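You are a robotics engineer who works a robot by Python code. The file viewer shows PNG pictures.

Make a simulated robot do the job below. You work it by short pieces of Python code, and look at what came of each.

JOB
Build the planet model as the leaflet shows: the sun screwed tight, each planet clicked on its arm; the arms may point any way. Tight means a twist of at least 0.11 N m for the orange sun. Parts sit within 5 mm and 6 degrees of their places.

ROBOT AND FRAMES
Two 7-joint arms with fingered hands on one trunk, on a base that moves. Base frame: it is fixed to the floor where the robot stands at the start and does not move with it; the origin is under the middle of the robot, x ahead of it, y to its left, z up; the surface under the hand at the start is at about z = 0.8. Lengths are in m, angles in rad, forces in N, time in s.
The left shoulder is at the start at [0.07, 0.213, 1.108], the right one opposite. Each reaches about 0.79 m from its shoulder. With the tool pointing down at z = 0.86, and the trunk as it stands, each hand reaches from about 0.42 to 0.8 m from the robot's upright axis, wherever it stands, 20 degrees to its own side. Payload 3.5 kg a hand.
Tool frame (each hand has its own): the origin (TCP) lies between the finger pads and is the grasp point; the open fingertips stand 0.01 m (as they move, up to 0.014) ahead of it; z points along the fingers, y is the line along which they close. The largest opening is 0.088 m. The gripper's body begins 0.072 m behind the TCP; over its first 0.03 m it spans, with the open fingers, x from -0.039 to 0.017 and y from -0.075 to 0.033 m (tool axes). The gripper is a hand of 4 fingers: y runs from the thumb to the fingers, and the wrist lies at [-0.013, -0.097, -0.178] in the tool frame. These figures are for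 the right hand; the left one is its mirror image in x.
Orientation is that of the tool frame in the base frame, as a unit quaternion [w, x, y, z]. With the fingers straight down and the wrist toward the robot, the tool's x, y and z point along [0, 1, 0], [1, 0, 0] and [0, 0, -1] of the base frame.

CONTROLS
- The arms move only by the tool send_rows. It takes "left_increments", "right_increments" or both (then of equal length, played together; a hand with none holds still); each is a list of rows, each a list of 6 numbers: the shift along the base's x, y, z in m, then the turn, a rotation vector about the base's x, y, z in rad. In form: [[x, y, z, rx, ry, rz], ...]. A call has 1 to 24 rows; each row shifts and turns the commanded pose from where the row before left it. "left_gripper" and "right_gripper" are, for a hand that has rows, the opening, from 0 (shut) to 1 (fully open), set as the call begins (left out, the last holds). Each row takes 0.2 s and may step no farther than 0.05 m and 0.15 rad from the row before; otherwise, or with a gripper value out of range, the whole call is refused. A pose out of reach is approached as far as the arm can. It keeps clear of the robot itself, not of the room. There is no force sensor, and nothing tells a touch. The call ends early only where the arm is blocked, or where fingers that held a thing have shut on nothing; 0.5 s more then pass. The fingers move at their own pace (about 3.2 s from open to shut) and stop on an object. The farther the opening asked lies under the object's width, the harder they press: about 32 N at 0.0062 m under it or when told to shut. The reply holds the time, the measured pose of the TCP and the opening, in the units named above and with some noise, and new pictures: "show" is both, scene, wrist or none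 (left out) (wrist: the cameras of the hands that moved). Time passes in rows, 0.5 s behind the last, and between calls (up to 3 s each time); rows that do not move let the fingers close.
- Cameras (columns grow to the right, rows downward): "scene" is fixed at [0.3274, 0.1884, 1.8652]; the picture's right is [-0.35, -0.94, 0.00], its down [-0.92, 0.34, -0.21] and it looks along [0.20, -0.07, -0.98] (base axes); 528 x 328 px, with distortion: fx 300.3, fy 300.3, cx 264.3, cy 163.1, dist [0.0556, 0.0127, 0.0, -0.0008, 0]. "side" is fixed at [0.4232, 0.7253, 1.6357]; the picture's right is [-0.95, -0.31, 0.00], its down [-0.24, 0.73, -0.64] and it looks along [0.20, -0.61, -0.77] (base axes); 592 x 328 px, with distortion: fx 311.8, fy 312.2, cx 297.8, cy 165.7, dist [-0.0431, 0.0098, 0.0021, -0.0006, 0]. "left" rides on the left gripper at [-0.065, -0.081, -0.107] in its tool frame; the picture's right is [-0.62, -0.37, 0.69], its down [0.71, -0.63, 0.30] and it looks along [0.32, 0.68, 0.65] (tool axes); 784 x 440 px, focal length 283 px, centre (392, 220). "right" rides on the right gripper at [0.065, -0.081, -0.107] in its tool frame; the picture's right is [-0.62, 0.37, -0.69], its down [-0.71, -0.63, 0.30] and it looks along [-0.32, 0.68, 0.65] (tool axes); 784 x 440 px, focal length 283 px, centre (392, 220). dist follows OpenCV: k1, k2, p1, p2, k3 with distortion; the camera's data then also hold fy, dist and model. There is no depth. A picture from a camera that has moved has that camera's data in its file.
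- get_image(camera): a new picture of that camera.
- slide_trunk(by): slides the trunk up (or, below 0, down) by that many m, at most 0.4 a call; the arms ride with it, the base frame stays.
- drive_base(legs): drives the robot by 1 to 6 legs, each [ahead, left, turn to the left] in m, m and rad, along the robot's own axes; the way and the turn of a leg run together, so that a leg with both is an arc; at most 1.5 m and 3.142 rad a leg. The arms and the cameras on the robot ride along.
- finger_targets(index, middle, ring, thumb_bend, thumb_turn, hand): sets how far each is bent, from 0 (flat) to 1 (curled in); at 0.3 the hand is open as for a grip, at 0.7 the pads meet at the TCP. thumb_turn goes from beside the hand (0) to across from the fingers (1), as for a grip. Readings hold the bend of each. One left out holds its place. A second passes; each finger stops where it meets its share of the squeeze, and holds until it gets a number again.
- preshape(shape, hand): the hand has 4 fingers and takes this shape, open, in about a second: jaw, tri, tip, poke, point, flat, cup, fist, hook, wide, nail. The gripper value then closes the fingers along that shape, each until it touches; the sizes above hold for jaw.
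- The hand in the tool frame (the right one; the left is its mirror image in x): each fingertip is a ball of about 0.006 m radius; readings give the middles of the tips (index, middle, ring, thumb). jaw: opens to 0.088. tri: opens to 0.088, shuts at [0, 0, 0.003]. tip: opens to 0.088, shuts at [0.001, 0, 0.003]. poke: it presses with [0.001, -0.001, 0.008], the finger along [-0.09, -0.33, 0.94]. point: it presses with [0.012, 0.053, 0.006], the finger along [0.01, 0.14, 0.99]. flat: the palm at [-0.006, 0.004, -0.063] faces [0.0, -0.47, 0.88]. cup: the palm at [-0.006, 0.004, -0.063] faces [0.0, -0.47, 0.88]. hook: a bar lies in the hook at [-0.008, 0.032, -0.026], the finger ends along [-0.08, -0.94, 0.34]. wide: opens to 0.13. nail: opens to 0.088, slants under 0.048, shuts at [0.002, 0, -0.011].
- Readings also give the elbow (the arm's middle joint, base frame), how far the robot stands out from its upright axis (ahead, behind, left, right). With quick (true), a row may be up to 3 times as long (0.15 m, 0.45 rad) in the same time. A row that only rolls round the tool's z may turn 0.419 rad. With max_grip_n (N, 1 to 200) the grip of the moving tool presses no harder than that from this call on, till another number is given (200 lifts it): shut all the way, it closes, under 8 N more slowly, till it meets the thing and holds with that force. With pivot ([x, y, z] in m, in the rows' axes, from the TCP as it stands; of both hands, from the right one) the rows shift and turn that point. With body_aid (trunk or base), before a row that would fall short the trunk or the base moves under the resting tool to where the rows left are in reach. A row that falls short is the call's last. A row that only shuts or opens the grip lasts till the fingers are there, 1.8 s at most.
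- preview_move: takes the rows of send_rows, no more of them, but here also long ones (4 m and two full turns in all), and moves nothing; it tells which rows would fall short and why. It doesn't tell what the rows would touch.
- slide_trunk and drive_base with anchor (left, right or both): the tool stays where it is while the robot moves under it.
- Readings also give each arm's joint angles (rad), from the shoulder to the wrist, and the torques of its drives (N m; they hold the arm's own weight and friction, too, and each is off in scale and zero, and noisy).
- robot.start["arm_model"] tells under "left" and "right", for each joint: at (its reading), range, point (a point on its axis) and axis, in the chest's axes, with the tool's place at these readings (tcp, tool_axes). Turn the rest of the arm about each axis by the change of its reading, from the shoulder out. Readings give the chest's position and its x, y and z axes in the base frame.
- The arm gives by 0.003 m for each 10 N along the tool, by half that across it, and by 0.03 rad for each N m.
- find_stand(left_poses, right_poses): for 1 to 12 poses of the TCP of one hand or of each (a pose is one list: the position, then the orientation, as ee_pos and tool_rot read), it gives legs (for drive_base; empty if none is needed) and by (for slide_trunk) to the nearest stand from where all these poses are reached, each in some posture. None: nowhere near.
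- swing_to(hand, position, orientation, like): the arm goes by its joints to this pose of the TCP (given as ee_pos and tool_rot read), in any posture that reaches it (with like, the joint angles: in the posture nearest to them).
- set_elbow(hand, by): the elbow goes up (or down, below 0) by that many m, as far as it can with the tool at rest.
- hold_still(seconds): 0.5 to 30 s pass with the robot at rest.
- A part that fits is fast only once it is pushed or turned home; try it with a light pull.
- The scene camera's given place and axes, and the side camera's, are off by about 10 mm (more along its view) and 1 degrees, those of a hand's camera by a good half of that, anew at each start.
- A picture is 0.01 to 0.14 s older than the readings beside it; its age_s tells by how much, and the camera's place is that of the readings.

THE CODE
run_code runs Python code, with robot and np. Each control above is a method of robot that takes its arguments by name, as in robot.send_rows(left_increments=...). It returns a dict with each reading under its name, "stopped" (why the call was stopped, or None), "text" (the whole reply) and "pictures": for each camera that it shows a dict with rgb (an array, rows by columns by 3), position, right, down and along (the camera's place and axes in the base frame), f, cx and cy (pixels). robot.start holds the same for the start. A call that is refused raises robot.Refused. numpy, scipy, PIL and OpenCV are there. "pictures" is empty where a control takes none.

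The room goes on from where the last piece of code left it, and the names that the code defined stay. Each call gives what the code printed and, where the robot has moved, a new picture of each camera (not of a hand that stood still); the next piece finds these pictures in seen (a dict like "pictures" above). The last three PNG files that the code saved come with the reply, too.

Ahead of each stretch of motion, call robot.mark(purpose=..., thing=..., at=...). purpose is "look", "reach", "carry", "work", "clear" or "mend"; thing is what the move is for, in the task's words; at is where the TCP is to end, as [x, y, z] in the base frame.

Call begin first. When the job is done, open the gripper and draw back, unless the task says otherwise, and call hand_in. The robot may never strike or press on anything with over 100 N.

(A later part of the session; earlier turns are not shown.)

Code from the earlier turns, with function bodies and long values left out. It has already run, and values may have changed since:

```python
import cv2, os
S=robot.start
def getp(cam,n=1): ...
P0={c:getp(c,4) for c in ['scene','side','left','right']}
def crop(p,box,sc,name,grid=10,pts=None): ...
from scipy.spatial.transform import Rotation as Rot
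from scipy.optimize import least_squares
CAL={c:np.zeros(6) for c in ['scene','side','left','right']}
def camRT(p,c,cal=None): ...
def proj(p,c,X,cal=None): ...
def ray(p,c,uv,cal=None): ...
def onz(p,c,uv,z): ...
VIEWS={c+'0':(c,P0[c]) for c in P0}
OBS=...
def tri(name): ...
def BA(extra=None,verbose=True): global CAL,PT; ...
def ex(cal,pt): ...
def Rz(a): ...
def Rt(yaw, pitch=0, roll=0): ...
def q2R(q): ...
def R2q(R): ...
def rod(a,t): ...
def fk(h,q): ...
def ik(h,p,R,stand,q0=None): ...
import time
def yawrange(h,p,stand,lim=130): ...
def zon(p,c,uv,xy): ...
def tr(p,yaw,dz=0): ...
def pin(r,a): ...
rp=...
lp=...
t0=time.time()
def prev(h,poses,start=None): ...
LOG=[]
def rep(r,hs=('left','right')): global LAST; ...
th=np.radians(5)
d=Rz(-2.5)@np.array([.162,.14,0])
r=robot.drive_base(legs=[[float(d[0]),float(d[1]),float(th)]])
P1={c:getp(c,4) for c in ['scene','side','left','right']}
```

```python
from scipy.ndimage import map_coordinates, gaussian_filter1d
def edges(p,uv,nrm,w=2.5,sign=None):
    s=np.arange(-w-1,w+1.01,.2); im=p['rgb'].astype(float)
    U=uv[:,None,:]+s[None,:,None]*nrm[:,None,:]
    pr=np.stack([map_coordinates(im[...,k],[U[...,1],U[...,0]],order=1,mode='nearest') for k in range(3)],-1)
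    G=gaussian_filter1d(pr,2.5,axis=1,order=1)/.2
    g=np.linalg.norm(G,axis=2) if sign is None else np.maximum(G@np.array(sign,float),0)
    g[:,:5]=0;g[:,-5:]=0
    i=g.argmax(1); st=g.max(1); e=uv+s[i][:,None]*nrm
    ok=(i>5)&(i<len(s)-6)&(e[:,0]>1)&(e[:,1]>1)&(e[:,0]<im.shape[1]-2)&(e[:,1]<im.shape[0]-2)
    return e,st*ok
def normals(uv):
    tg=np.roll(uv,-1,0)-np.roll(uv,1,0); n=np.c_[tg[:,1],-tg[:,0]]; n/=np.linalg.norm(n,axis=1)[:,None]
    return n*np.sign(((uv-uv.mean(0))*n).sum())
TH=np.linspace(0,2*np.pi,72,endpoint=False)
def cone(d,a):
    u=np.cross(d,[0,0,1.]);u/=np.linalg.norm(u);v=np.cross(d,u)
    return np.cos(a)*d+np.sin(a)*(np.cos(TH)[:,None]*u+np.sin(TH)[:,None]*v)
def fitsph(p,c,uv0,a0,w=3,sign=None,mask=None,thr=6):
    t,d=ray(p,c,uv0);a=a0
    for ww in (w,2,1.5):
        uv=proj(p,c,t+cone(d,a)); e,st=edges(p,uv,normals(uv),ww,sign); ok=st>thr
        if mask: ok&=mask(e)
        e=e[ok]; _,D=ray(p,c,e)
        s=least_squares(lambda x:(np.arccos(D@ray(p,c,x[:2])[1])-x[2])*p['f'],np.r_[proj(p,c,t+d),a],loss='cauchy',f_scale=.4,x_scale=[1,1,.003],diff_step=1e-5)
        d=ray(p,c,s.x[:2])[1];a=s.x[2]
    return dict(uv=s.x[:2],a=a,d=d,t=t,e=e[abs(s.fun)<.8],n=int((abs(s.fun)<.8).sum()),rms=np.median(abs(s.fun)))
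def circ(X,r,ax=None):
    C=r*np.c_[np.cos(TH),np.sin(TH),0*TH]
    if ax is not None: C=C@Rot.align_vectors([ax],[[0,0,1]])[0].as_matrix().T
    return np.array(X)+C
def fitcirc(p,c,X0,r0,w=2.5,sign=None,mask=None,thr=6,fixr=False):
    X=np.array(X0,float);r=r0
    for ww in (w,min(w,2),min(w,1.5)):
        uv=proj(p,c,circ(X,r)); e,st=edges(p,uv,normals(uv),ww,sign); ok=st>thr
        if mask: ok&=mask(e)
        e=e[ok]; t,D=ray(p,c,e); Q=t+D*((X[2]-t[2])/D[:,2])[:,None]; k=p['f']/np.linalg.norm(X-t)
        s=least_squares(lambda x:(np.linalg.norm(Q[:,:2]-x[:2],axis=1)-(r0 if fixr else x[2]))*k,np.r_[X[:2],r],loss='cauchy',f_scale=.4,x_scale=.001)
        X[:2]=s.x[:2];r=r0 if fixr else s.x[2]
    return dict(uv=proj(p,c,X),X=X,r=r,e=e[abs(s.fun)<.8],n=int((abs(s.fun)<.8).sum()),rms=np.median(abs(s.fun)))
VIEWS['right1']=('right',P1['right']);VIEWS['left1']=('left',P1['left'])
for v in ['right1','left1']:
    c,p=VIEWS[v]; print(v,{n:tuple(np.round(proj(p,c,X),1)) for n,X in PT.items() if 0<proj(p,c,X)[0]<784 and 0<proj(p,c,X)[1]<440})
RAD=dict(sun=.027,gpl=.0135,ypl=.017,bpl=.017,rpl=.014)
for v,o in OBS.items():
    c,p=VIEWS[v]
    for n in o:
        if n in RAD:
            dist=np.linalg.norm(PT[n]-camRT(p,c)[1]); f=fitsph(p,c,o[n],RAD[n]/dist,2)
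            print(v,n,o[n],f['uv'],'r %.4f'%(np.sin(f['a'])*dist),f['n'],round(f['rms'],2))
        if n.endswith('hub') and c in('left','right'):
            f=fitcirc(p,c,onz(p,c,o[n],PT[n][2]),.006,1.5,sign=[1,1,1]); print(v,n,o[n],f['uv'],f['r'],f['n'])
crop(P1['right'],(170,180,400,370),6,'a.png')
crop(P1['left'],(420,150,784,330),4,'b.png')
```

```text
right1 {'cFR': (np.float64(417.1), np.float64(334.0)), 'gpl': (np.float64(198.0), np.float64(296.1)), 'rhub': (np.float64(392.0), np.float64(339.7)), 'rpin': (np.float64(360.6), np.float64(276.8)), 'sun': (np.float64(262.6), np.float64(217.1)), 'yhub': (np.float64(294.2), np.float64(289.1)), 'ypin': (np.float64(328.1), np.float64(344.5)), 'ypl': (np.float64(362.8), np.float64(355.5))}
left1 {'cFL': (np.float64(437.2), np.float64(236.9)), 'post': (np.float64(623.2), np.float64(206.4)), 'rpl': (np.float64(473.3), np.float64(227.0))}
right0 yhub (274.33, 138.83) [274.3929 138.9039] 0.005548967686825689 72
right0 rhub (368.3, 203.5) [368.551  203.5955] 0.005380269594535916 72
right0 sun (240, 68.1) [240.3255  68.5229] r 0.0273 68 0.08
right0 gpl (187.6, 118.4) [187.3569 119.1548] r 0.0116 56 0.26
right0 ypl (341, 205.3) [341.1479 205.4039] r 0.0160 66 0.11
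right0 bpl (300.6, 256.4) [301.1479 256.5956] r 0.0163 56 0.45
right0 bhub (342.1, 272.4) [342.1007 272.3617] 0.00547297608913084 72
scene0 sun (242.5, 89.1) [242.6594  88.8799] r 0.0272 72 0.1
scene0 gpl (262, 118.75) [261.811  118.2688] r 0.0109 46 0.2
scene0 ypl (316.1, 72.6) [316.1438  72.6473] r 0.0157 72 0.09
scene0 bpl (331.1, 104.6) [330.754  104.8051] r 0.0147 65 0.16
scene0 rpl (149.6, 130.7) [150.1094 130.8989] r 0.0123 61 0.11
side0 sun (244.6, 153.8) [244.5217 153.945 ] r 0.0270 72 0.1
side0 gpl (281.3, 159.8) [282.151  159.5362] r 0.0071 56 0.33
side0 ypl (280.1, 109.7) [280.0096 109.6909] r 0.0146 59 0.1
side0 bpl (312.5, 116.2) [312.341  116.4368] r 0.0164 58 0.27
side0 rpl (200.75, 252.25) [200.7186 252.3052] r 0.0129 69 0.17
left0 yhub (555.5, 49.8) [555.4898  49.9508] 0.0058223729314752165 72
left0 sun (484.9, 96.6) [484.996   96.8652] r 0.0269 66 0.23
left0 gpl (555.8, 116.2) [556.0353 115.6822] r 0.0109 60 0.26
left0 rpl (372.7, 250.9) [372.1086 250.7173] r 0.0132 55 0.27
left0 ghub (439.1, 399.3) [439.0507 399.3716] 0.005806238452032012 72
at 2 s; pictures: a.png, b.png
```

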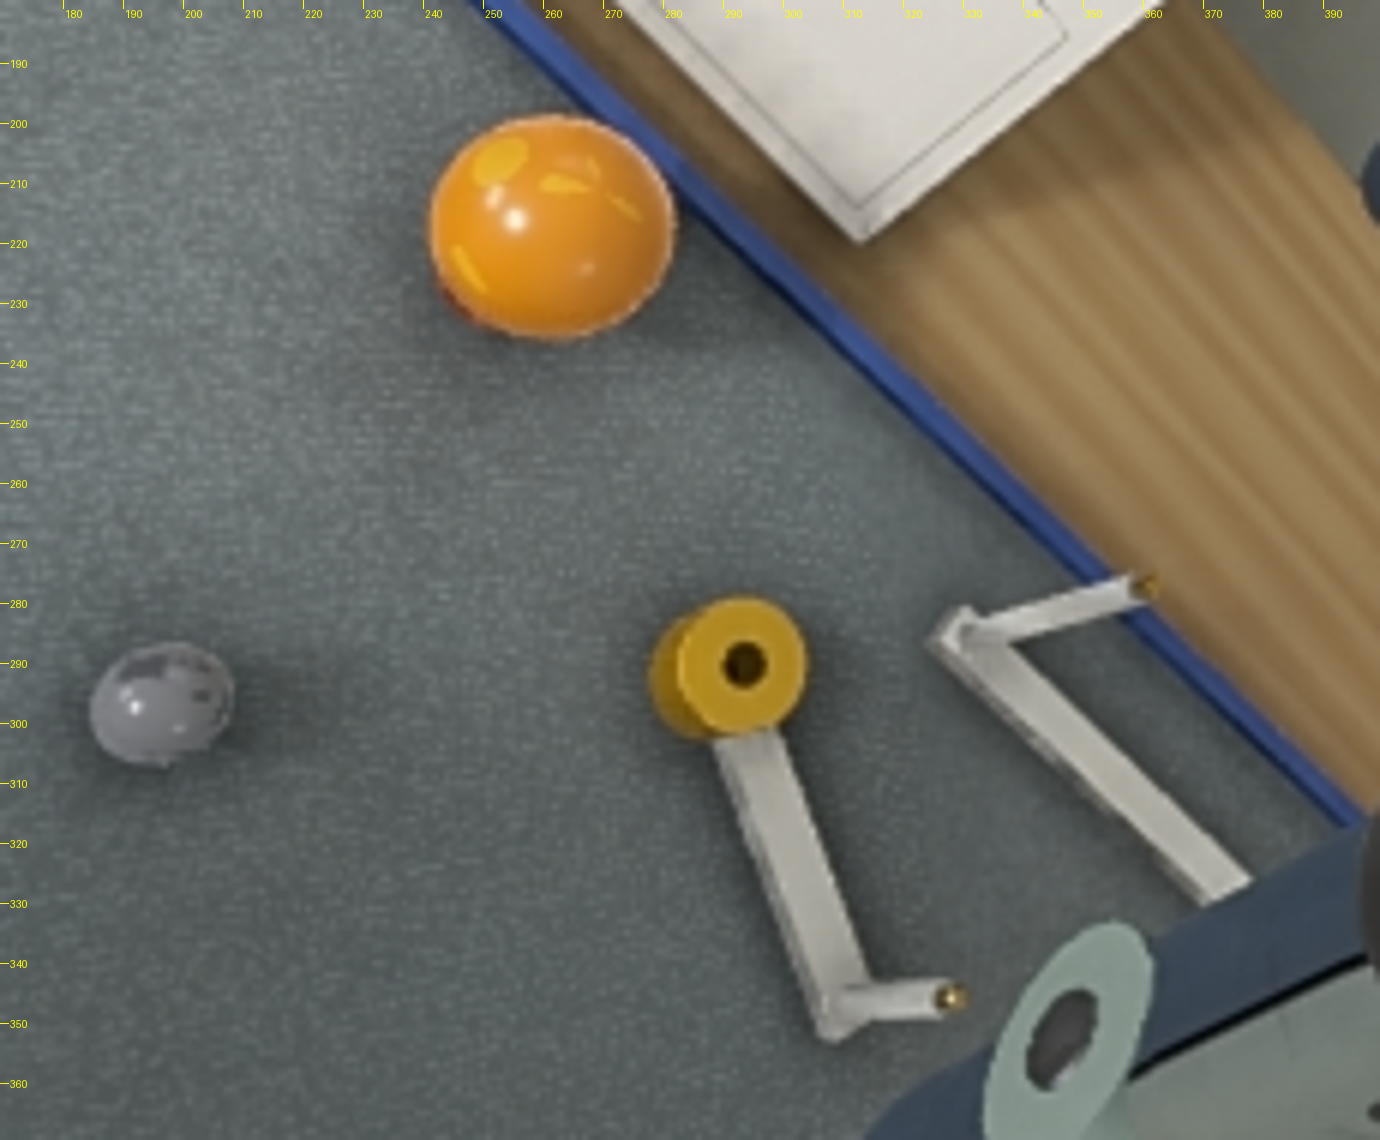

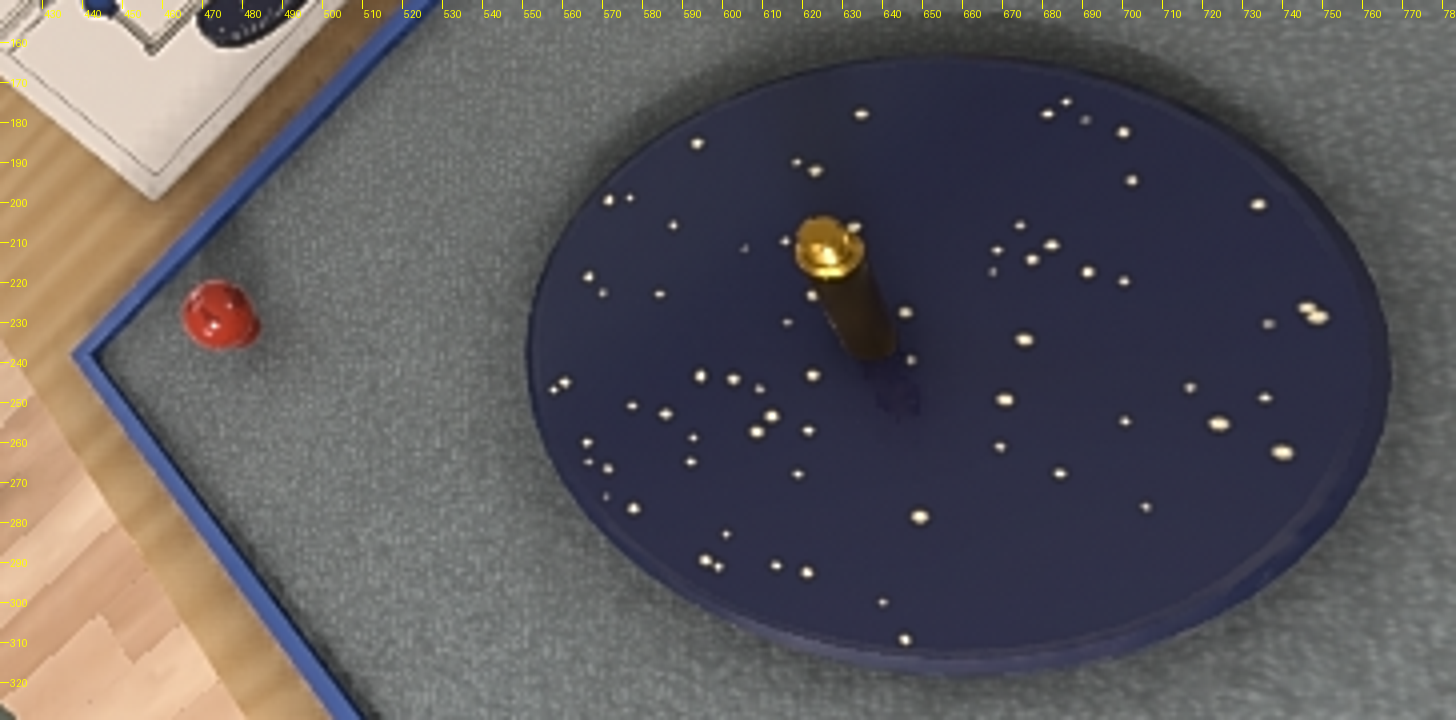

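```python
from scipy import ndimage as ndi
from scipy.sparse import lil_matrix
def stars(p,c,thr=35):
    im=p['rgb'].astype(float); g=im.min(2)
    m=np.zeros(g.shape,np.uint8); R_,t_=camRT(p,c)
    yy,xx=np.mgrid[:g.shape[0],:g.shape[1]]
    t,D=ray(p,c,np.c_[xx.ravel(),yy.ravel()]); s=(ZB-t[2])/D[:,2]; Q=t+D*s[:,None]
    m=((np.linalg.norm(Q[:,:2]-PT['post'][:2],axis=1)<.08)&(s>0)).reshape(g.shape)
    bg=cv2.medianBlur(g.astype(np.uint8),21).astype(float); d=g-bg
    L,n=ndi.label((d>thr*.5)); out=[]
    for i,sl in enumerate(ndi.find_objects(L)):
        k=L[sl]==i+1
        if k.sum()>150 or d[sl][k].max()<thr or not m[sl][k].all() or bg[sl].mean()>85: continue
        s2=(slice(max(sl[0].start-2,0),sl[0].stop+2),slice(max(sl[1].start-2,0),sl[1].stop+2))
        if ((L[s2]>0)&(L[s2]!=i+1)).any(): continue
        w=(d[sl]-thr*.4)*k; out.append([(w*xx[sl]).sum()/w.sum(),(w*yy[sl]).sum()/w.sum()])
    return np.array(out)
ZB=.8246
sv=stars(P1['left'],'left'); print(len(sv))
OBS['left1']={};OBS['right1']={}
for i,uv in enumerate(sv): OBS['left1']['s%d'%i]=tuple(uv); PT['s%d'%i]=onz(P1['left'],'left',uv,ZB)
STAR={n:PT[n].copy() for n in PT if n[0]=='s' and n[1].isdigit()}
def addstars(v,maxsh=8,tol=1.3):
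    c,p=VIEWS[v]; sv=stars(p,c); OBS.setdefault(v,{})
    if len(sv)<3: return 0
    ns=list(STAR); uv=proj(p,c,np.array([STAR[n] for n in ns]))
    D=sv[None]-uv[:,None]; cand=D[np.linalg.norm(D,axis=2)<maxsh]
    if len(cand)==0: return 0
    sc=[(np.linalg.norm(D-k,axis=2).min(1)<tol*1.3).sum() for k in cand]; sh=cand[np.argmax(sc)]
    pr=uv+sh
    for it in range(3):
        E=np.linalg.norm(sv[None]-pr[:,None],axis=2); j=E.argmin(1); ok=E.min(1)<tol*(1.5 if it<2 else 1)
        if ok.sum()>=8:
            A=np.c_[uv,np.ones(len(uv))]; pr=A@np.linalg.lstsq(A[ok],sv[j[ok]],rcond=None)[0]
    for i in np.where(ok)[0]: OBS[v][ns[i]]=tuple(sv[j[i]])
    print(v,'stars',len(sv),'matched',ok.sum(),'shift',sh); return ok.sum()
addstars('left0',tol=.9); addstars('right1')
def auto(v,names,w=3):
    c,p=VIEWS[v]; OBS.setdefault(v,{})
    for n in names:
        if n in RAD:
            dist=np.linalg.norm(PT[n]-camRT(p,c)[1]); f=fitsph(p,c,proj(p,c,PT[n]),np.arcsin(RAD[n]/dist),w)
            print(v,n,proj(p,c,PT[n]),f['uv'],'r %.4f'%(np.sin(f['a'])*dist),f['n'],round(f['rms'],2))
        else:
            f=fitcirc(p,c,PT[n],.0058,w,sign=[1,1,1]); print(v,n,proj(p,c,PT[n]),f['uv'],f['r'],f['n'])
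        OBS[v][n]=tuple(f['uv'])
RAD.update(gpl=.012,ypl=.0155,bpl=.016,rpl=.013)
auto('right1',['sun','gpl','yhub'],2.5); auto('left1',['rpl'],2.5)
auto('right0',['sun','gpl','yhub','rhub','bhub','ypl','bpl'],2);auto('left0',['sun','yhub','ghub'],2)
OBS['right1'].update(rpin=(360.3,277),ypin=(328.3,345.7),lBR=(312.8,220)); OBS['right0']['lBR']=(289,95.7);OBS['left0']['lBR']=(488.3,69.5)
OBS['left1'].update(cFL=(437.3,238.2),post=(625,208))
CORR={}
def camRT(p,c,cal=None):
    e=(cal or CAL)[c]+p.get('corr',0)
    if '_R' not in p:
        R=np.stack([p['right'],p['down'],p['along']],1); U,_,Vt=np.linalg.svd(R); p['_R']=U@Vt
    R=p['_R']
    return R@Rot.from_rotvec(e[3:]).as_matrix(), np.array(p['position'])+R@e[:3]
def BA(extra=None,verbose=True,sp=.0005,sr=.0015):
    global CAL,PT,ZB
    names=sorted({n for o in OBS.values() for n in o if sum(n in oo for oo in OBS.values())>1})
    cams=list(CAL); hv=[v for v in OBS if VIEWS[v][0] in('left','right')]; o1=24+6*len(hv)
    x0=np.r_[np.concatenate([CAL[c] for c in cams]),np.concatenate([VIEWS[v][1].get('corr',np.zeros(6)) for v in hv]),np.concatenate([PT[n] if n in PT else tri(n) for n in names])]
    def un(x): return {c:x[6*i:6*i+6] for i,c in enumerate(cams)},{n:x[o1+3*i:o1+3+3*i] for i,n in enumerate(names)}
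    sn=[n for n in names if n in STAR]
    def res(x):
        cal,pt=un(x); r=[]
        for i,v in enumerate(hv):
            VIEWS[v][1]['corr']=x[24+6*i:30+6*i].copy(); r.append(x[24+6*i:30+6*i]/np.array([sp]*3+[sr]*3)/(2 if v[-1]=='0' and len(v)<7 else 1))
        for v,o in OBS.items():
            c,p=VIEWS[v]; ns=[n for n in o if n in pt]
            if ns: r.append(((proj(p,c,np.array([pt[n] for n in ns]),cal)-np.array([o[n] for n in ns]))/0.35).ravel())
        for c in cams:
            s=1 if c in('scene','side') else .55
            r.append(cal[c]/(s*np.array([.007,.007,.012,.012,.012,.012])))
        z=np.array([pt[n][2] for n in sn]); r.append((z-z.mean())/.0002)
        if extra: r.append(extra(cal,pt))
        return np.concatenate(r)
    s=least_squares(res,x0,x_scale=0.01,loss='soft_l1',f_scale=2,max_nfev=15); res(s.x); CAL,pt=un(s.x); PT.update(pt)
    ZB=np.mean([pt[n][2] for n in sn])
    for n in STAR:
        if n in pt: STAR[n]=pt[n]
        else:
            v=[v for v in OBS if n in OBS[v]][0]; STAR[n]=onz(VIEWS[v][1],VIEWS[v][0],OBS[v][n],ZB)
    C=np.sqrt(np.diag(np.linalg.inv(s.jac.T@s.jac))); cs,ps=un(C)
    print('cost',s.cost,len(s.fun)-len(x0),'ZB',ZB)
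    if verbose:
        for c in cams: print(c,CAL[c],cs[c])
        for v in hv: print(v,VIEWS[v][1]['corr'])
        for n in names:
            if n not in STAR: print(n,PT[n],ps[n])
t0=time.time();BA(ex);print(time.time()-t0)
for v,n in [('right1','yhub'),('right0','yhub'),('right0','bhub'),('left0','ghub'),('left0','yhub')]:
    c,p=VIEWS[v]; f=fitcirc(p,c,PT[n],.017,1.5); print(v,n,f['X'],f['r'],f['n'])
```

```text
53
left0 stars 33 matched 31 shift [ 0.0493 -1.1626]
right1 stars 12 matched 8 shift [ 0.386  -0.3309]
right1 sun [262.6021 217.1337] [262.1361 217.4359] r 0.0273 72 0.09
right1 gpl [197.9597 296.1344] [196.798  296.6318] r 0.0122 68 0.08
right1 yhub [294.1532 289.1309] [293.6785 290.3139] 0.005751650920191013 72
left1 rpl [473.2836 226.9525] [474.3721 228.5287] r 0.0125 51 0.23
right0 sun [240.0171  68.1942] [240.3234  68.5244] r 0.0273 68 0.09
right0 gpl [187.6716 118.2363] [187.4094 119.1434] r 0.0116 55 0.26
right0 yhub [274.4081 138.8605] [274.3853 138.9129] 0.005561476853046097 72
right0 rhub [368.206  203.4244] [368.565  203.6077] 0.005364090778770988 72
right0 bhub [342.0472 272.3055] [342.1007 272.3513] 0.005476401807266007 72
right0 ypl [340.956  205.3544] [341.1457 205.4103] r 0.0160 65 0.1
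right0 bpl [300.5326 256.5015] [301.274  256.5814] r 0.0162 60 0.47
left0 sun [484.6803  96.5123] [484.9819  96.8624] r 0.0269 66 0.22
left0 yhub [555.5574  49.8544] [555.4857  49.946 ] 0.005811003076506141 72
left0 ghub [439.0662 399.2331] [439.0405 399.3775] 0.005815392481985868 72
cost 25.56298805013502 157 ZB 0.8266300965408231
scene [-0.0065 -0.0011  0.0105 -0.002  -0.0078  0.0018] [0.0049 0.0048 0.0047 0.0046 0.0044 0.0034]
side [ 0.0041 -0.0017 -0.0128  0.0007 -0.0016  0.0057] [0.0048 0.004  0.0049 0.0033 0.0045 0.004 ]
left [ 0.0016 -0.0008 -0.01    0.0034 -0.0039 -0.0044] [0.0029 0.0028 0.0042 0.0038 0.0034 0.0031]
right [-0.0005 -0.001   0.0059  0.0024 -0.0032  0.0022] [0.0029 0.0029 0.0045 0.0037 0.0039 0.0034]
right0 [ 0.0001 -0.0003 -0.0002  0.0001 -0.0008  0.0005]
left0 [ 0.0005  0.0004 -0.0001 -0.0021 -0.0006 -0.0003]
left1 [-0.0001 -0.0001 -0.      0.0007 -0.     -0.0001]
right1 [-0.      0.0001  0.0001  0.0001  0.     -0.    ]
bhub [ 0.6907 -0.2539  0.8259] [0.0047 0.0043 0.0048]
bpin [ 0.566  -0.2785  0.8772] [0.0045 0.0047 0.0057]
bpl [ 0.6565 -0.1775  0.8307] [0.0046 0.0039 0.0052]
cFL [0.8368 0.5317 0.8119] [0.0048 0.0037 0.005 ]
cFR [ 0.9169 -0.2807  0.8124] [0.0058 0.0048 0.005 ]
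cNL [0.4547 0.4935 0.8118] [0.0038 0.0033 0.0051]
ghub [0.497  0.4645 0.8267] [0.0037 0.0032 0.0047]
gpin [0.4931 0.4088 0.8481] [0.0037 0.003  0.0047]
gpl [0.6955 0.0742 0.8271] [0.0043 0.0031 0.0047]
lBR [0.9122 0.0459 0.8039] [0.0053 0.0035 0.0051]
post [0.6575 0.3241 0.9109] [0.0039 0.0029 0.0044]
rhub [ 0.8551 -0.2185  0.8259] [0.0053 0.0043 0.0048]
rpin [ 0.8428 -0.0561  0.9007] [0.0048 0.0035 0.0045]
rpl [0.7929 0.4633 0.828 ] [0.0045 0.0034 0.0049]
sun [0.8183 0.1028 0.8478] [0.0047 0.0032 0.0047]
yhub [ 0.787  -0.0104  0.8262] [0.0047 0.0034 0.0047]
ypin [ 0.7506 -0.0928  0.8644] [0.0046 0.0036 0.0046]
ypl [ 0.7907 -0.1743  0.8314] [0.0051 0.004  0.0051]
0.7184081077575684
right1 yhub [ 0.7864 -0.0105  0.8262] 0.017120186783026983 70
right0 yhub [ 0.7868 -0.0101  0.8262] 0.017099270249839957 69
right0 bhub [ 0.69   -0.2538  0.8259] 0.01695387123273684 60
left0 ghub [0.4967 0.4643 0.8267] 0.016932393870823327 72
left0 yhub [ 0.7862 -0.0103  0.8262] 0.016944258154387475 71
at 2 s; pictures: none, as the robot has not moved
```

```python
CMD={h:[np.array(LAST[h+'_ee_pos']),q2R(LAST[h+'_tool_rot'])] for h in('left','right')}
from scipy.spatial.transform import Slerp
def mkrows(h,wps,step=.04,astep=.13,n=None,ease=True):
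    ps=[CMD[h][0]]+[np.array(w[0],float) for w in wps]; Rs=[CMD[h][1]]+[w[1] for w in wps]
    L=[max(np.linalg.norm(ps[i+1]-ps[i])/step,Rot.from_matrix(Rs[i+1]@Rs[i].T).magnitude()/astep,1e-6) for i in range(len(wps))]
    cum=np.r_[0,np.cumsum(L)]; N=int(np.ceil(cum[-1]-1e-9))
    if ease and N>=3: N+=2
    N=max(N,n or 1); w=np.ones(N)
    if ease and N>=5: w[0]=w[-1]=.35; w[1]=w[-2]=.7
    s=np.minimum(np.r_[0,np.cumsum(w)]/w.sum()*cum[-1],cum[-1])
    Pp=np.stack([np.interp(s,cum,[p[k] for p in ps]) for k in range(3)],1); RR=Slerp(cum,Rot.from_matrix(np.array(Rs)))(s)
    return [[float(v) for v in np.r_[Pp[i+1]-Pp[i],(RR[i+1]*RR[i].inv()).as_rotvec()]] for i in range(N)]
def go(left=None,right=None,lg=None,rg=None,step=.04,astep=.13,n=None,pre=False,ease=True,**kw):
    W={h:w for h,w in(('left',left),('right',right)) if w is not None}
    N=max(len(mkrows(h,w,step,astep,n,ease)) for h,w in W.items())
    a={h+'_increments':mkrows(h,w,step,astep,N,ease) for h,w in W.items()}
    tx=robot.preview_move(**a)['text']
    if pre or not tx.startswith('every row is in reach'): print(N,tx); return None
    if lg is not None: a['left_gripper']=float(lg)
    if rg is not None: a['right_gripper']=float(rg)
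    r=robot.send_rows(**a,**kw)
    for h,w in W.items(): CMD[h]=[np.array(w[-1][0],float),w[-1][1]]
    print('rows',N); rep(r,list(W))
    for h in W: print('   err',h,(np.array(r[h+'_ee_pos'])-CMD[h][0])*1000,Rot.from_matrix(q2R(r[h+'_tool_rot'])@CMD[h][1].T).as_rotvec())
    if r['stopped']: print(r['text'])
    return r
robot.mark(purpose='reach',thing='red arm',at=[0.855,-0.2185,0.825])
r=robot.preshape(shape='tri',hand='right'); rep(r,['right'])
r=go(right=[([.855,-.2185,.885],Rt(8))],rg=.056/.088)
```

```text
t 3.2 stopped None base [0.1617, 0.1412, 0.084] chest [0.1645, 0.1393, 1.1078]
right [0.686, 0.0365, 1.1435] yaw 4.94 z [-0.0028 -0.0001 -1.    ] open 0.0866 tri [0.31, 0.3, 0.93, 0.3, 0.97]
   tips [[0.0071, 0.0494, 0.0018], [-0.0069, 0.0501, 0.0029], [-0.0204, -0.0057, -0.0442], [0.0006, -0.0498, 0.0004]]
   q [2.822, 0.351, 0.728, 1.758, 0.878, -0.45, -0.248] tau [8.82, -0.77, 2.42, -5.65, -0.18, 0.38, 0.01] elbow [0.3675, -0.1404, 1.3697]
rows 13
t 6.9 stopped None base [0.1617, 0.1412, 0.084] chest [0.1656, 0.1383, 1.1082]
right [0.8561, -0.2184, 0.8851] yaw 7.87 z [ 0.0013  0.0015 -1.    ] open 0.0564 tri [0.44, 0.45, 0.95, 0.45, 0.99]
   tips [[0.007, 0.0339, 0.0038], [-0.007, 0.0342, 0.0025], [-0.0198, -0.0049, -0.0465], [0.0008, -0.0333, 0.0029]]
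   q [2.025, 0.654, 0.375, 1.042, 0.244, -0.379, -0.833] tau [15.83, -3.3, 2.94, -4.32, -0.58, 0.29, 0.04] elbow [0.4941, -0.2192, 1.1873]
   err right [1.1 0.1 0.1] [ 0.0015 -0.0013 -0.0024]
at 7 s; pictures: scene, right, side
```

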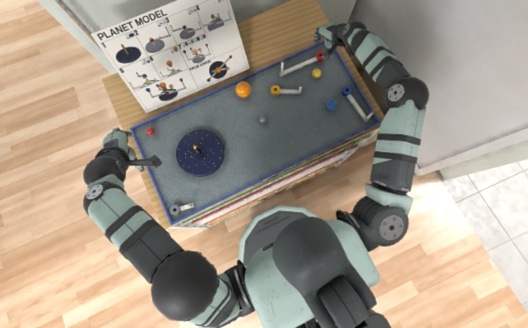

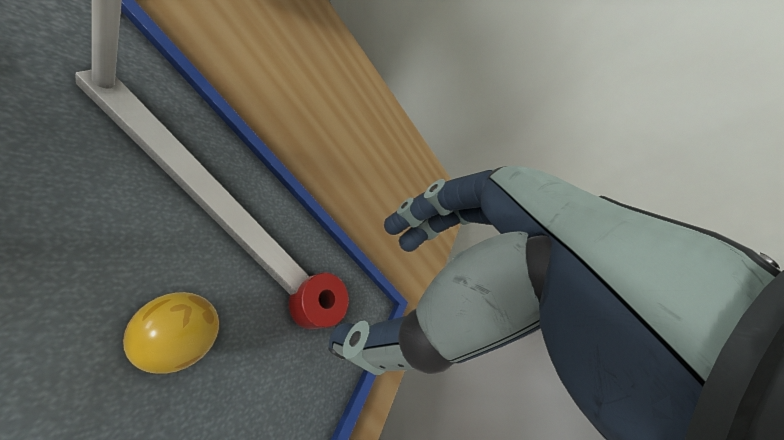

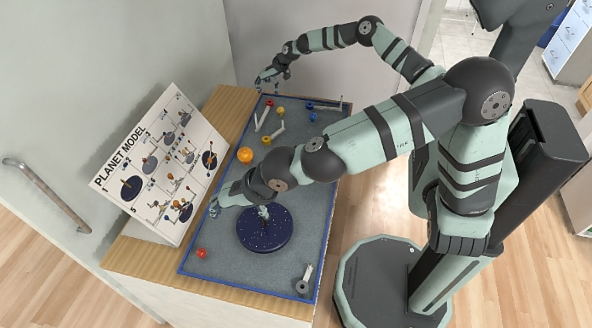

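```python
def snap(h,name,n=3):
    p=getp(h,n); p['tcp']=np.array(LAST[h+'_ee_pos']); p['Rtool']=q2R(LAST[h+'_tool_rot']); p['tips']=np.array(LAST[h+'_fingertips'])
    VIEWS[name]=(h,p); return p
p=snap('right','R2')
for nm,pp,rr in [('0',P0['right'],S),('1',P1['right'],LOG[0]),('2',p,LAST)]:
    Rt_=q2R(rr['right_tool_rot']); print(nm,Rt_.T@(pp['position']-rr['right_ee_pos']),(Rt_.T@np.stack([pp['right'],pp['down'],pp['along']],1)).T.ravel())
tips=p['tcp']+p['tips']@p['Rtool'].T
pts=[]
for X in tips[[0,1,3]]:
    t=camRT(p,'right')[1]; d=X-t; L=np.linalg.norm(d); pts+=list(proj(p,'right',t+cone(d/L,.006/L))[::3])
pts+=list(proj(p,'right',circ(PT['rhub'],.017))[::2])+list(proj(p,'right',circ(PT['rhub']-[0,0,.018],.017))[::2])+[proj(p,'right',PT['cFR'])]
print(proj(p,'right',tips))
crop(p,(275,180,455,385),6,'a.png',pts=pts)
```

```text
0 [ 0.0675 -0.0818 -0.1089] [-0.6197  0.366  -0.6942 -0.7146 -0.6289  0.3062 -0.3245  0.6859  0.6514]
1 [ 0.0667 -0.0806 -0.1072] [-0.6195  0.3685 -0.6931 -0.715  -0.6293  0.3045 -0.324   0.6842  0.6533]
2 [ 0.0665 -0.0824 -0.1053] [-0.6205  0.3669 -0.6931 -0.7144 -0.6288  0.3068 -0.3231  0.6855  0.6524]
[[400.6132 227.2601]
 [416.7908 242.9151]
 [497.1968 300.1735]
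 [355.9826 339.6002]]
at 7 s; pictures: a.png
```

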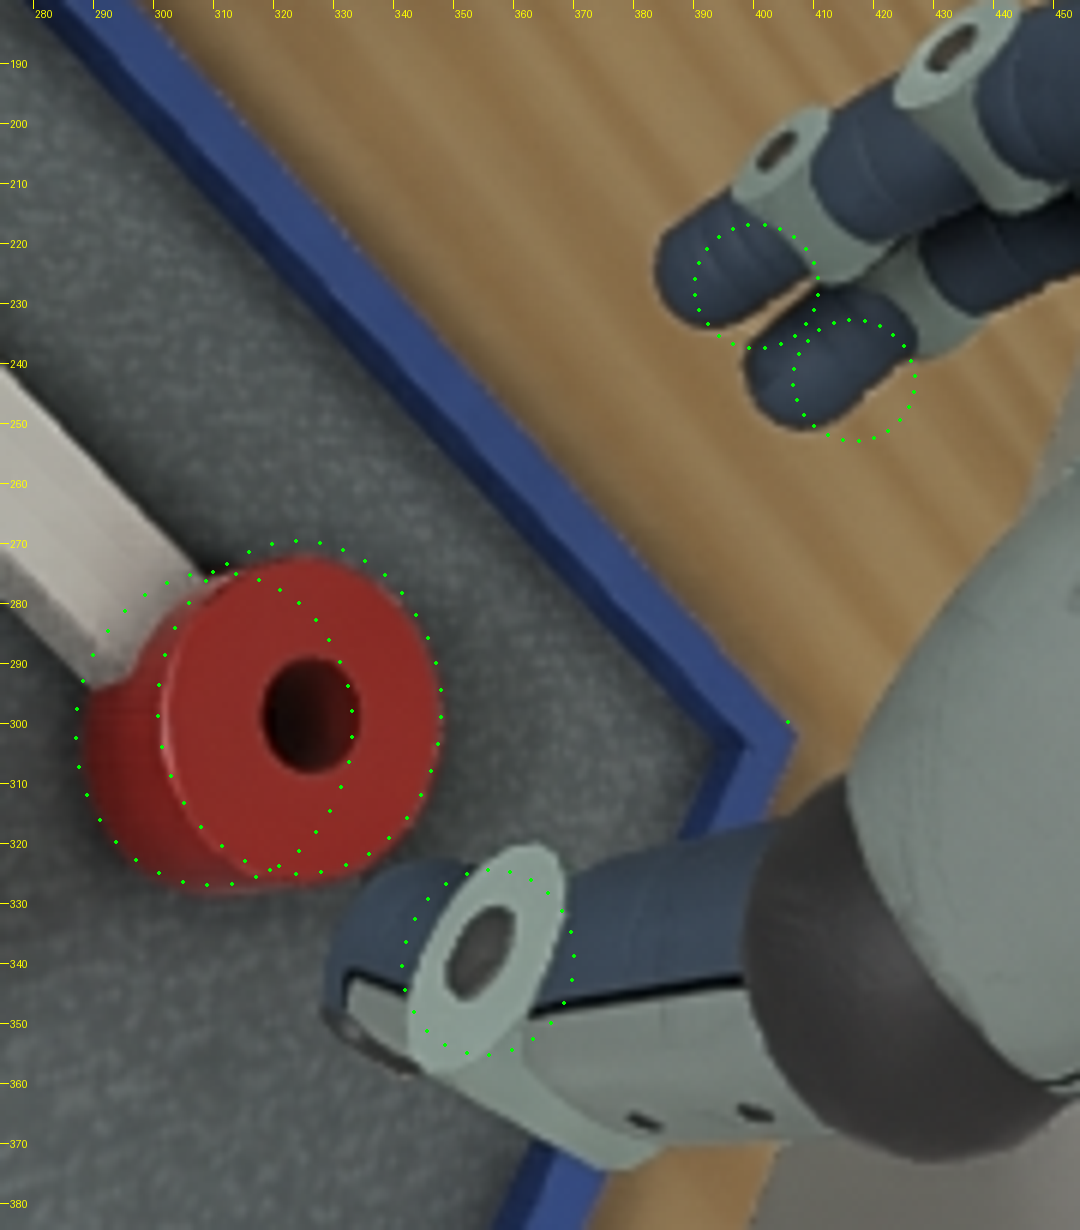

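```python
def orth(M): U,_,Vt=np.linalg.svd(M); return U@Vt
MR={'right':orth(np.array([[-0.6197,0.3684,-0.6930],[-0.7147,-0.6297,0.3044],[-0.3242,0.6839,0.6536]]).T),
    'left':orth(np.array([[-0.6197,-0.3684,0.6930],[0.7147,-0.6297,0.3044],[0.3242,0.6839,0.6536]]).T)}
MT={'right':np.array([.065,-.081,-.107]),'left':np.array([-.065,-.081,-.107])}
def toolof(p,h):
    R=orth(np.stack([p['right'],p['down'],p['along']],1))@MR[h].T
    return np.array(p['position'])-R@MT[h],R
for v,rr in [('right0',S),('right1',LOG[0]),('R2',LAST),('left0',S),('left1',LOG[0])]:
    h,pp=VIEWS[v]; t,R=toolof(pp,h)
    a,b,_=fk(h,rr[h+'_joint angles']); C=np.array(rr['chest axes']).T
    print(v,t,R[:,2],'read',rr[h+'_ee_pos'],q2R(rr[h+'_tool_rot'])[:,2],'fk',C@a+rr['chest position'])
auto('R2',['rhub','ypl'],4); OBS['R2']['cFR']=(407.6,301.7)
TIPOBS=[('R2',0,(393.5,224.2)),('R2',1,(408.3,241.2)),('R2',3,(343,339))]
ex0=ex
def ex(cal,pt):
    r=[ex0(cal,pt)]
    for v,i,uv in TIPOBS:
        h,p=VIEWS[v]; t,R=toolof(p,h); q={k:p[k] for k in p if k!='corr'}
        r.append((proj(q,h,t+R@p['tips'][i],cal)-uv)/2.)
    return np.concatenate(r)
BA(ex,sp=.0002,sr=.0005)
P1['left']['tips']=np.array(LOG[0]['left_fingertips']);P1['right']['tips']=np.array(LOG[0]['right_fingertips'])
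def tippts(p,h,idx=(0,1,2,3)):
    t_,R=toolof(p,h); pts=[]
    for X in t_+p['tips'][list(idx)]@R.T:
        t=camRT(p,h)[1]; d=X-t; L=np.linalg.norm(d); pts+=list(proj(p,h,t+cone(d/L,.006/L))[::3])
    return pts
crop(P1['right'],(290,180,470,415),5,'a.png',pts=tippts(P1['right'],'right'))
crop(P1['left'],(300,180,480,415),5,'b.png',pts=tippts(P1['left'],'left'))
crop(VIEWS['R2'][1],(275,180,455,385),5,'c.png',pts=tippts(VIEWS['R2'][1],'right'))
```

```text
right0 [ 0.5131 -0.1453  1.1438] [ 0.0003 -0.0002 -1.    ] read [0.5136, -0.1478, 1.1417] [-0.0028  0.     -1.    ] fk [ 0.51   -0.1475  1.1441]
right1 [0.6865 0.0385 1.1437] [-0.0026 -0.0002 -1.    ] read [0.6862, 0.0368, 1.1435] [-0.0028 -0.0001 -1.    ] fk [0.6831 0.0363 1.1442]
R2 [ 0.8547 -0.2169  0.8835] [ 0.0034  0.0031 -1.    ] read [0.8561, -0.2184, 0.8851] [ 0.0013  0.0015 -1.    ] fk [ 0.8521 -0.2187  0.8863]
left0 [0.4951 0.2649 1.0988] [-0.0003 -0.0003 -1.    ] read [0.4955, 0.2653, 1.0982] [ 0.  0. -1.] fk [0.4921 0.2651 1.0996]
left1 [0.6323 0.4461 1.0971] [-0.0024  0.0005 -1.    ] read [0.633, 0.4466, 1.0974] [-0.0014 -0.0015 -1.    ] fk [0.6296 0.4457 1.0993]
R2 rhub [325.9293 296.5255] [326.5656 298.6547] 0.005905554827706127 72
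R2 ypl [172.9764 328.1632] [174.6632 330.5105] r 0.0158 72 0.07
cost 30.810020633298933 169 ZB 0.825580145108515
scene [-0.0065 -0.0014  0.0104 -0.0003 -0.005   0.0013] [0.0043 0.0044 0.0027 0.0039 0.0038 0.002 ]
side [ 0.0041 -0.0019 -0.0102  0.0029 -0.0017  0.0051] [0.004  0.0034 0.0033 0.0029 0.0036 0.0032]
left [ 0.0039 -0.0035 -0.0101  0.0028 -0.0038 -0.0058] [0.0019 0.0017 0.0019 0.0026 0.0025 0.002 ]
right [ 0.0016  0.0001  0.0077  0.0013 -0.0025  0.0003] [0.0007 0.0008 0.0023 0.0017 0.0019 0.0022]
right0 [ 0.0001 -0.0001 -0.0001  0.0001  0.0001  0.0004]
left0 [ 0.0001  0.0004 -0.0001 -0.0013  0.      0.0001]
left1 [-0.     -0.0001  0.      0.0003 -0.     -0.0001]
right1 [ 0.      0.0001  0.     -0.0001  0.     -0.0001]
R2 [-0.     -0.      0.      0.0001 -0.0001  0.    ]
bhub [ 0.6924 -0.2585  0.8251] [0.0017 0.0016 0.0025]
bpin [ 0.5674 -0.2828  0.8768] [0.0018 0.0024 0.004 ]
bpl [ 0.6579 -0.1818  0.8301] [0.0019 0.0015 0.0033]
cFL [0.8375 0.5283 0.8112] [0.0022 0.0016 0.0027]
cFR [ 0.9192 -0.2862  0.812 ] [0.0022 0.0017 0.0027]
cNL [0.4556 0.4901 0.8111] [0.0019 0.0018 0.0028]
ghub [0.498  0.461  0.8257] [0.0017 0.0016 0.0024]
gpin [0.4941 0.4054 0.8471] [0.0016 0.0015 0.0026]
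gpl [0.6969 0.0704 0.826 ] [0.0016 0.0011 0.0024]
lBR [0.9143 0.042  0.8025] [0.0022 0.0012 0.0027]
post [0.6586 0.3207 0.91  ] [0.0016 0.0012 0.0023]
rhub [ 0.8565 -0.2228  0.8252] [0.0017 0.0012 0.0025]
rpin [ 0.8447 -0.06    0.8999] [0.0018 0.0012 0.0024]
rpl [0.7939 0.4601 0.827 ] [0.0021 0.0014 0.0027]
sun [0.82   0.0991 0.8466] [0.0017 0.0011 0.0024]
yhub [ 0.7886 -0.0143  0.8253] [0.0017 0.0012 0.0024]
ypin [ 0.7522 -0.0968  0.8637] [0.0017 0.0012 0.0025]
ypl [ 0.7922 -0.1784  0.8311] [0.0014 0.0011 0.0024]
at 7 s; pictures: a.png, b.png, c.png
```

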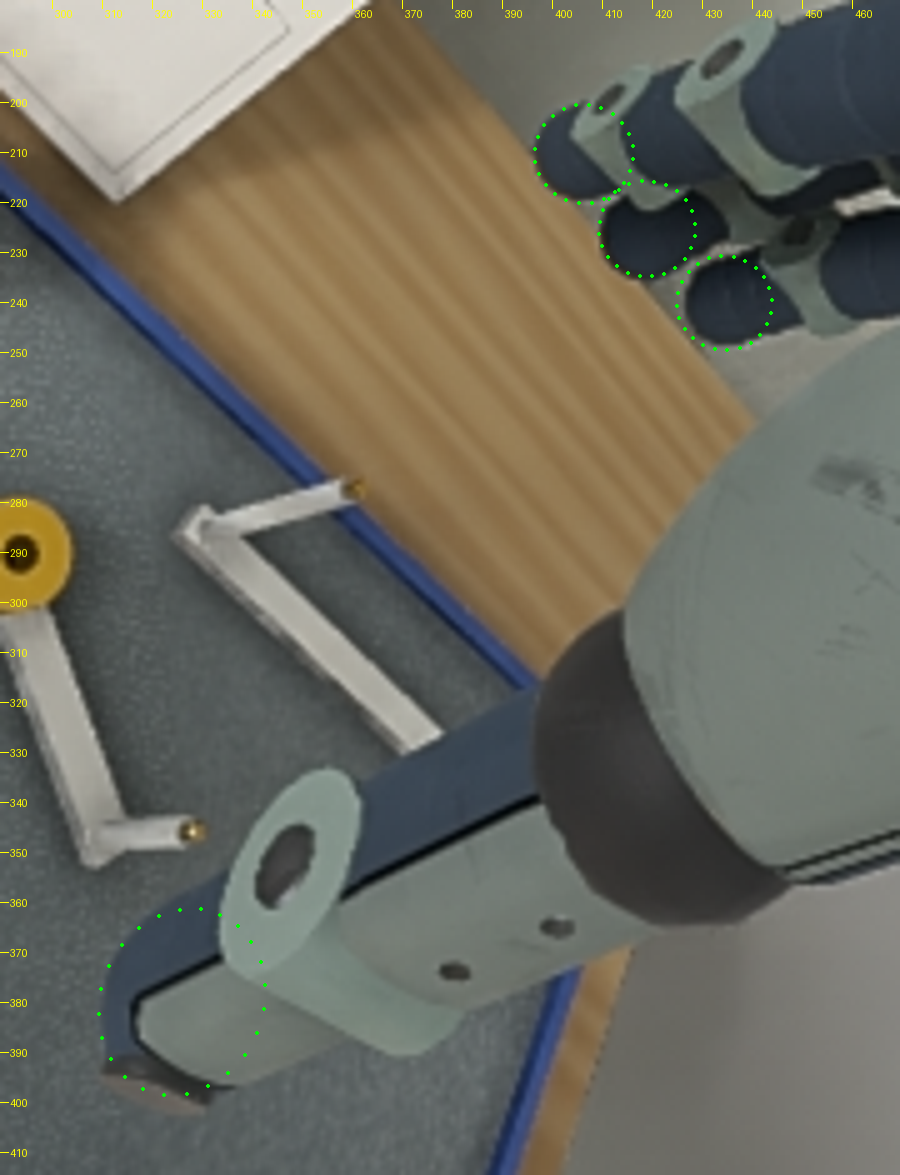

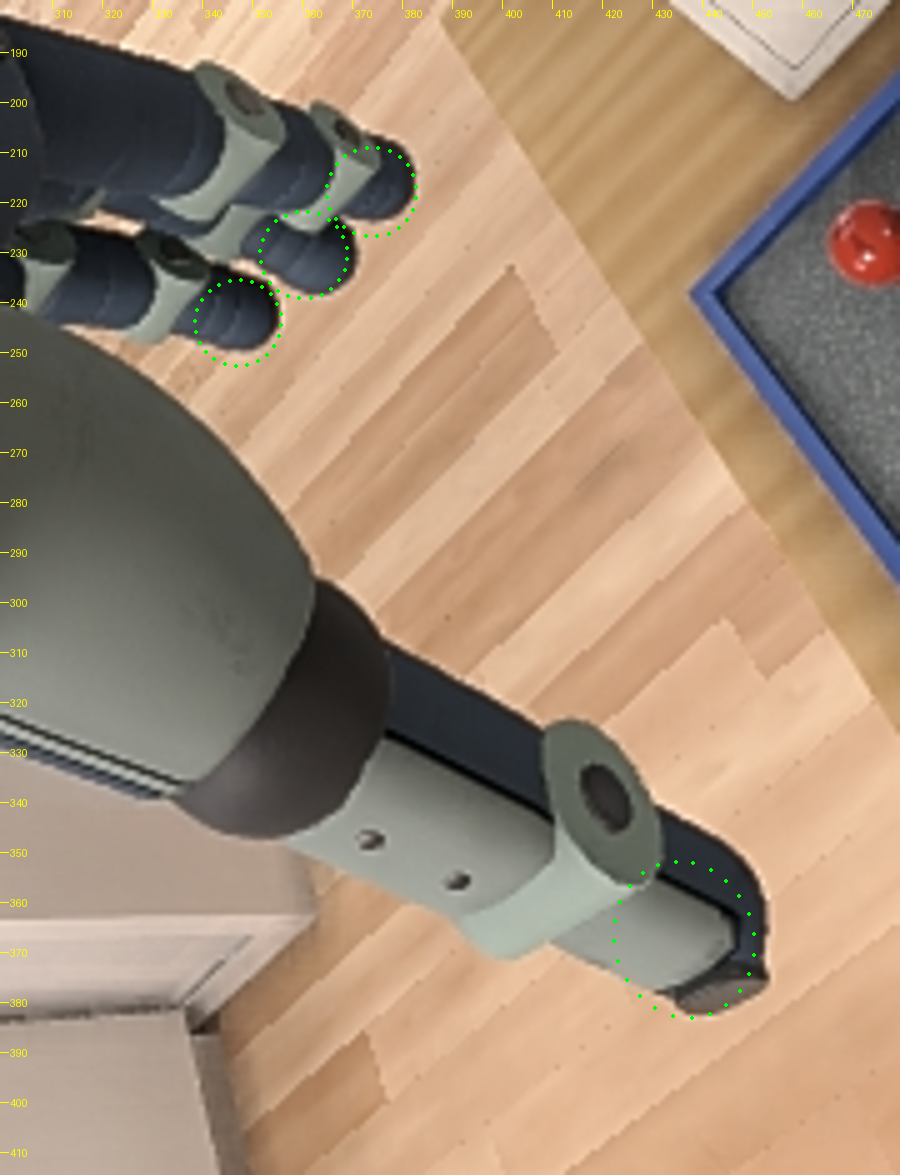

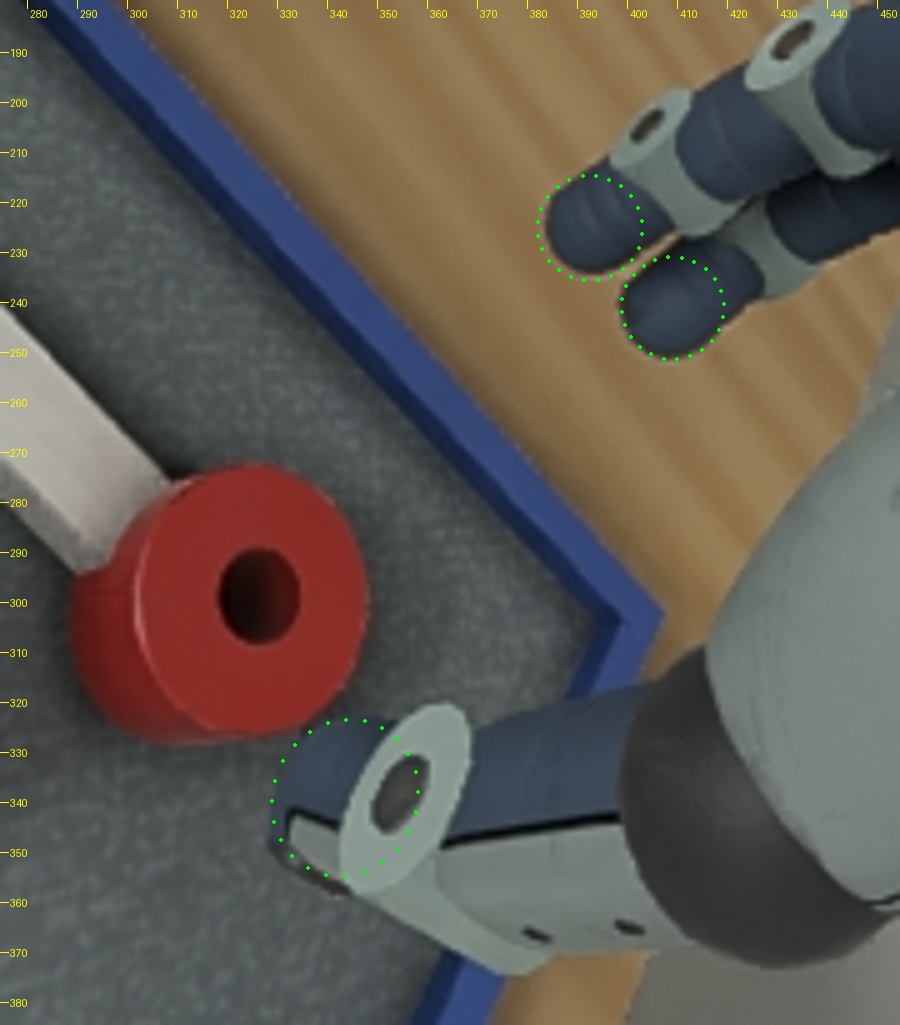

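```python
TIPOBS+=[('left1',0,(373.8,214.9)),('left1',1,(362,230)),('left1',2,(347,241)),('left1',3,(439,365.5)),('right1',0,(406,210)),('right1',1,(418.5,225.3)),('right1',2,(435.5,239.6)),('right1',3,(326.5,380))]
BA(ex,sp=.0002,sr=.0005)
t,R=toolof(VIEWS['R2'][1],'right'); off=t-CMD['right'][0]; print('off',off)
tgt=PT['rhub']+[0,0,-.003]-off
r=go(right=[(tgt,Rt(8))],step=.02)
p=snap('right','R3'); t,R=toolof(p,'right'); print(t,R[:,2],'hub in tool',R.T@(PT['rhub']-t))
crop(p,(290,180,470,385),6,'a.png',pts=tippts(p,'right')+list(proj(p,'right',circ(PT['rhub'],.017))[::2]))
```

```text
cost 32.81895081572704 185 ZB 0.8252458471539318
scene [-0.0071 -0.001   0.0098 -0.0003 -0.0047  0.0015] [0.0043 0.0043 0.0019 0.0039 0.0038 0.0017]
side [ 0.0038 -0.0012 -0.0111  0.003  -0.0014  0.0052] [0.0038 0.0033 0.0027 0.0028 0.0036 0.003 ]
left [ 0.0032 -0.0025 -0.0097  0.0036 -0.003  -0.0062] [0.0007 0.0008 0.0011 0.0025 0.0022 0.0016]
right [ 0.0016  0.0001  0.0076  0.0015 -0.003   0.0007] [0.0005 0.0005 0.001  0.0016 0.0017 0.0017]
right0 [ 0.0001 -0.     -0.0002 -0.      0.0002  0.0003]
left0 [ 0.0002  0.0004 -0.0002 -0.0014  0.0002  0.0003]
left1 [-0.     -0.0001  0.      0.0003 -0.     -0.0001]
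right1 [ 0.      0.      0.     -0.      0.     -0.0001]
R2 [-0.     -0.0001  0.      0.0001 -0.0001  0.    ]
bhub [ 0.6923 -0.2584  0.8248] [0.0012 0.0012 0.0018]
bpin [ 0.5672 -0.2826  0.8767] [0.0013 0.0021 0.0036]
bpl [ 0.6578 -0.1815  0.8299] [0.0014 0.0012 0.0028]
cFL [0.8377 0.5291 0.8107] [0.0017 0.0013 0.002 ]
cFR [ 0.9194 -0.2862  0.8115] [0.0017 0.0014 0.002 ]
cNL [0.4555 0.4909 0.8105] [0.0013 0.0014 0.0021]
ghub [0.4979 0.4618 0.8253] [0.001  0.0012 0.0016]
gpin [0.494  0.4062 0.8468] [0.001  0.0011 0.0018]
gpl [0.6969 0.0708 0.8257] [0.0009 0.0006 0.0016]
lBR [0.9143 0.0424 0.8023] [0.0018 0.0007 0.0021]
post [0.6586 0.3215 0.9097] [0.0009 0.0007 0.0015]
rhub [ 0.8566 -0.2227  0.8249] [0.0011 0.0008 0.0017]
rpin [ 0.8447 -0.0597  0.8997] [0.0013 0.0008 0.0016]
rpl [0.7941 0.4608 0.8264] [0.0015 0.0011 0.002 ]
sun [0.8201 0.0995 0.8462] [0.0012 0.0006 0.0016]
yhub [ 0.7886 -0.014   0.825 ] [0.0011 0.0007 0.0015]
ypin [ 0.7522 -0.0966  0.8634] [0.0011 0.0008 0.0017]
ypl [ 0.7921 -0.1782  0.8308] [0.0007 0.0006 0.0016]
off [-0.0003  0.0016 -0.0015]
rows 6
t 8.3 stopped None base [0.1617, 0.1412, 0.084] chest [0.1659, 0.1382, 1.1082]
right [0.8565, -0.2241, 0.8208] yaw 7.87 z [-0.0002  0.0028 -1.    ] open 0.0564 tri [0.44, 0.45, 0.95, 0.45, 0.99]
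   tips [[0.007, 0.0339, 0.0038], [-0.007, 0.0342, 0.0025], [-0.0198, -0.0049, -0.0465], [0.0008, -0.0333, 0.0029]]
   q [1.845, 0.649, 0.401, 0.948, 0.143, -0.34, -0.82] tau [16.27, -1.76, 2.66, -3.98, -0.72, 0.37, -0.01] elbow [0.5023, -0.2148, 1.1477]
   err right [-0.3787  0.1266 -2.5511] [ 0.0028  0.0002 -0.0024]
[ 0.8557 -0.2241  0.8227] [ 0.0012  0.0026 -1.    ] hub in tool [ 0.0013  0.0011 -0.0022]
at 8 s; pictures: scene, right, side, a.png
```

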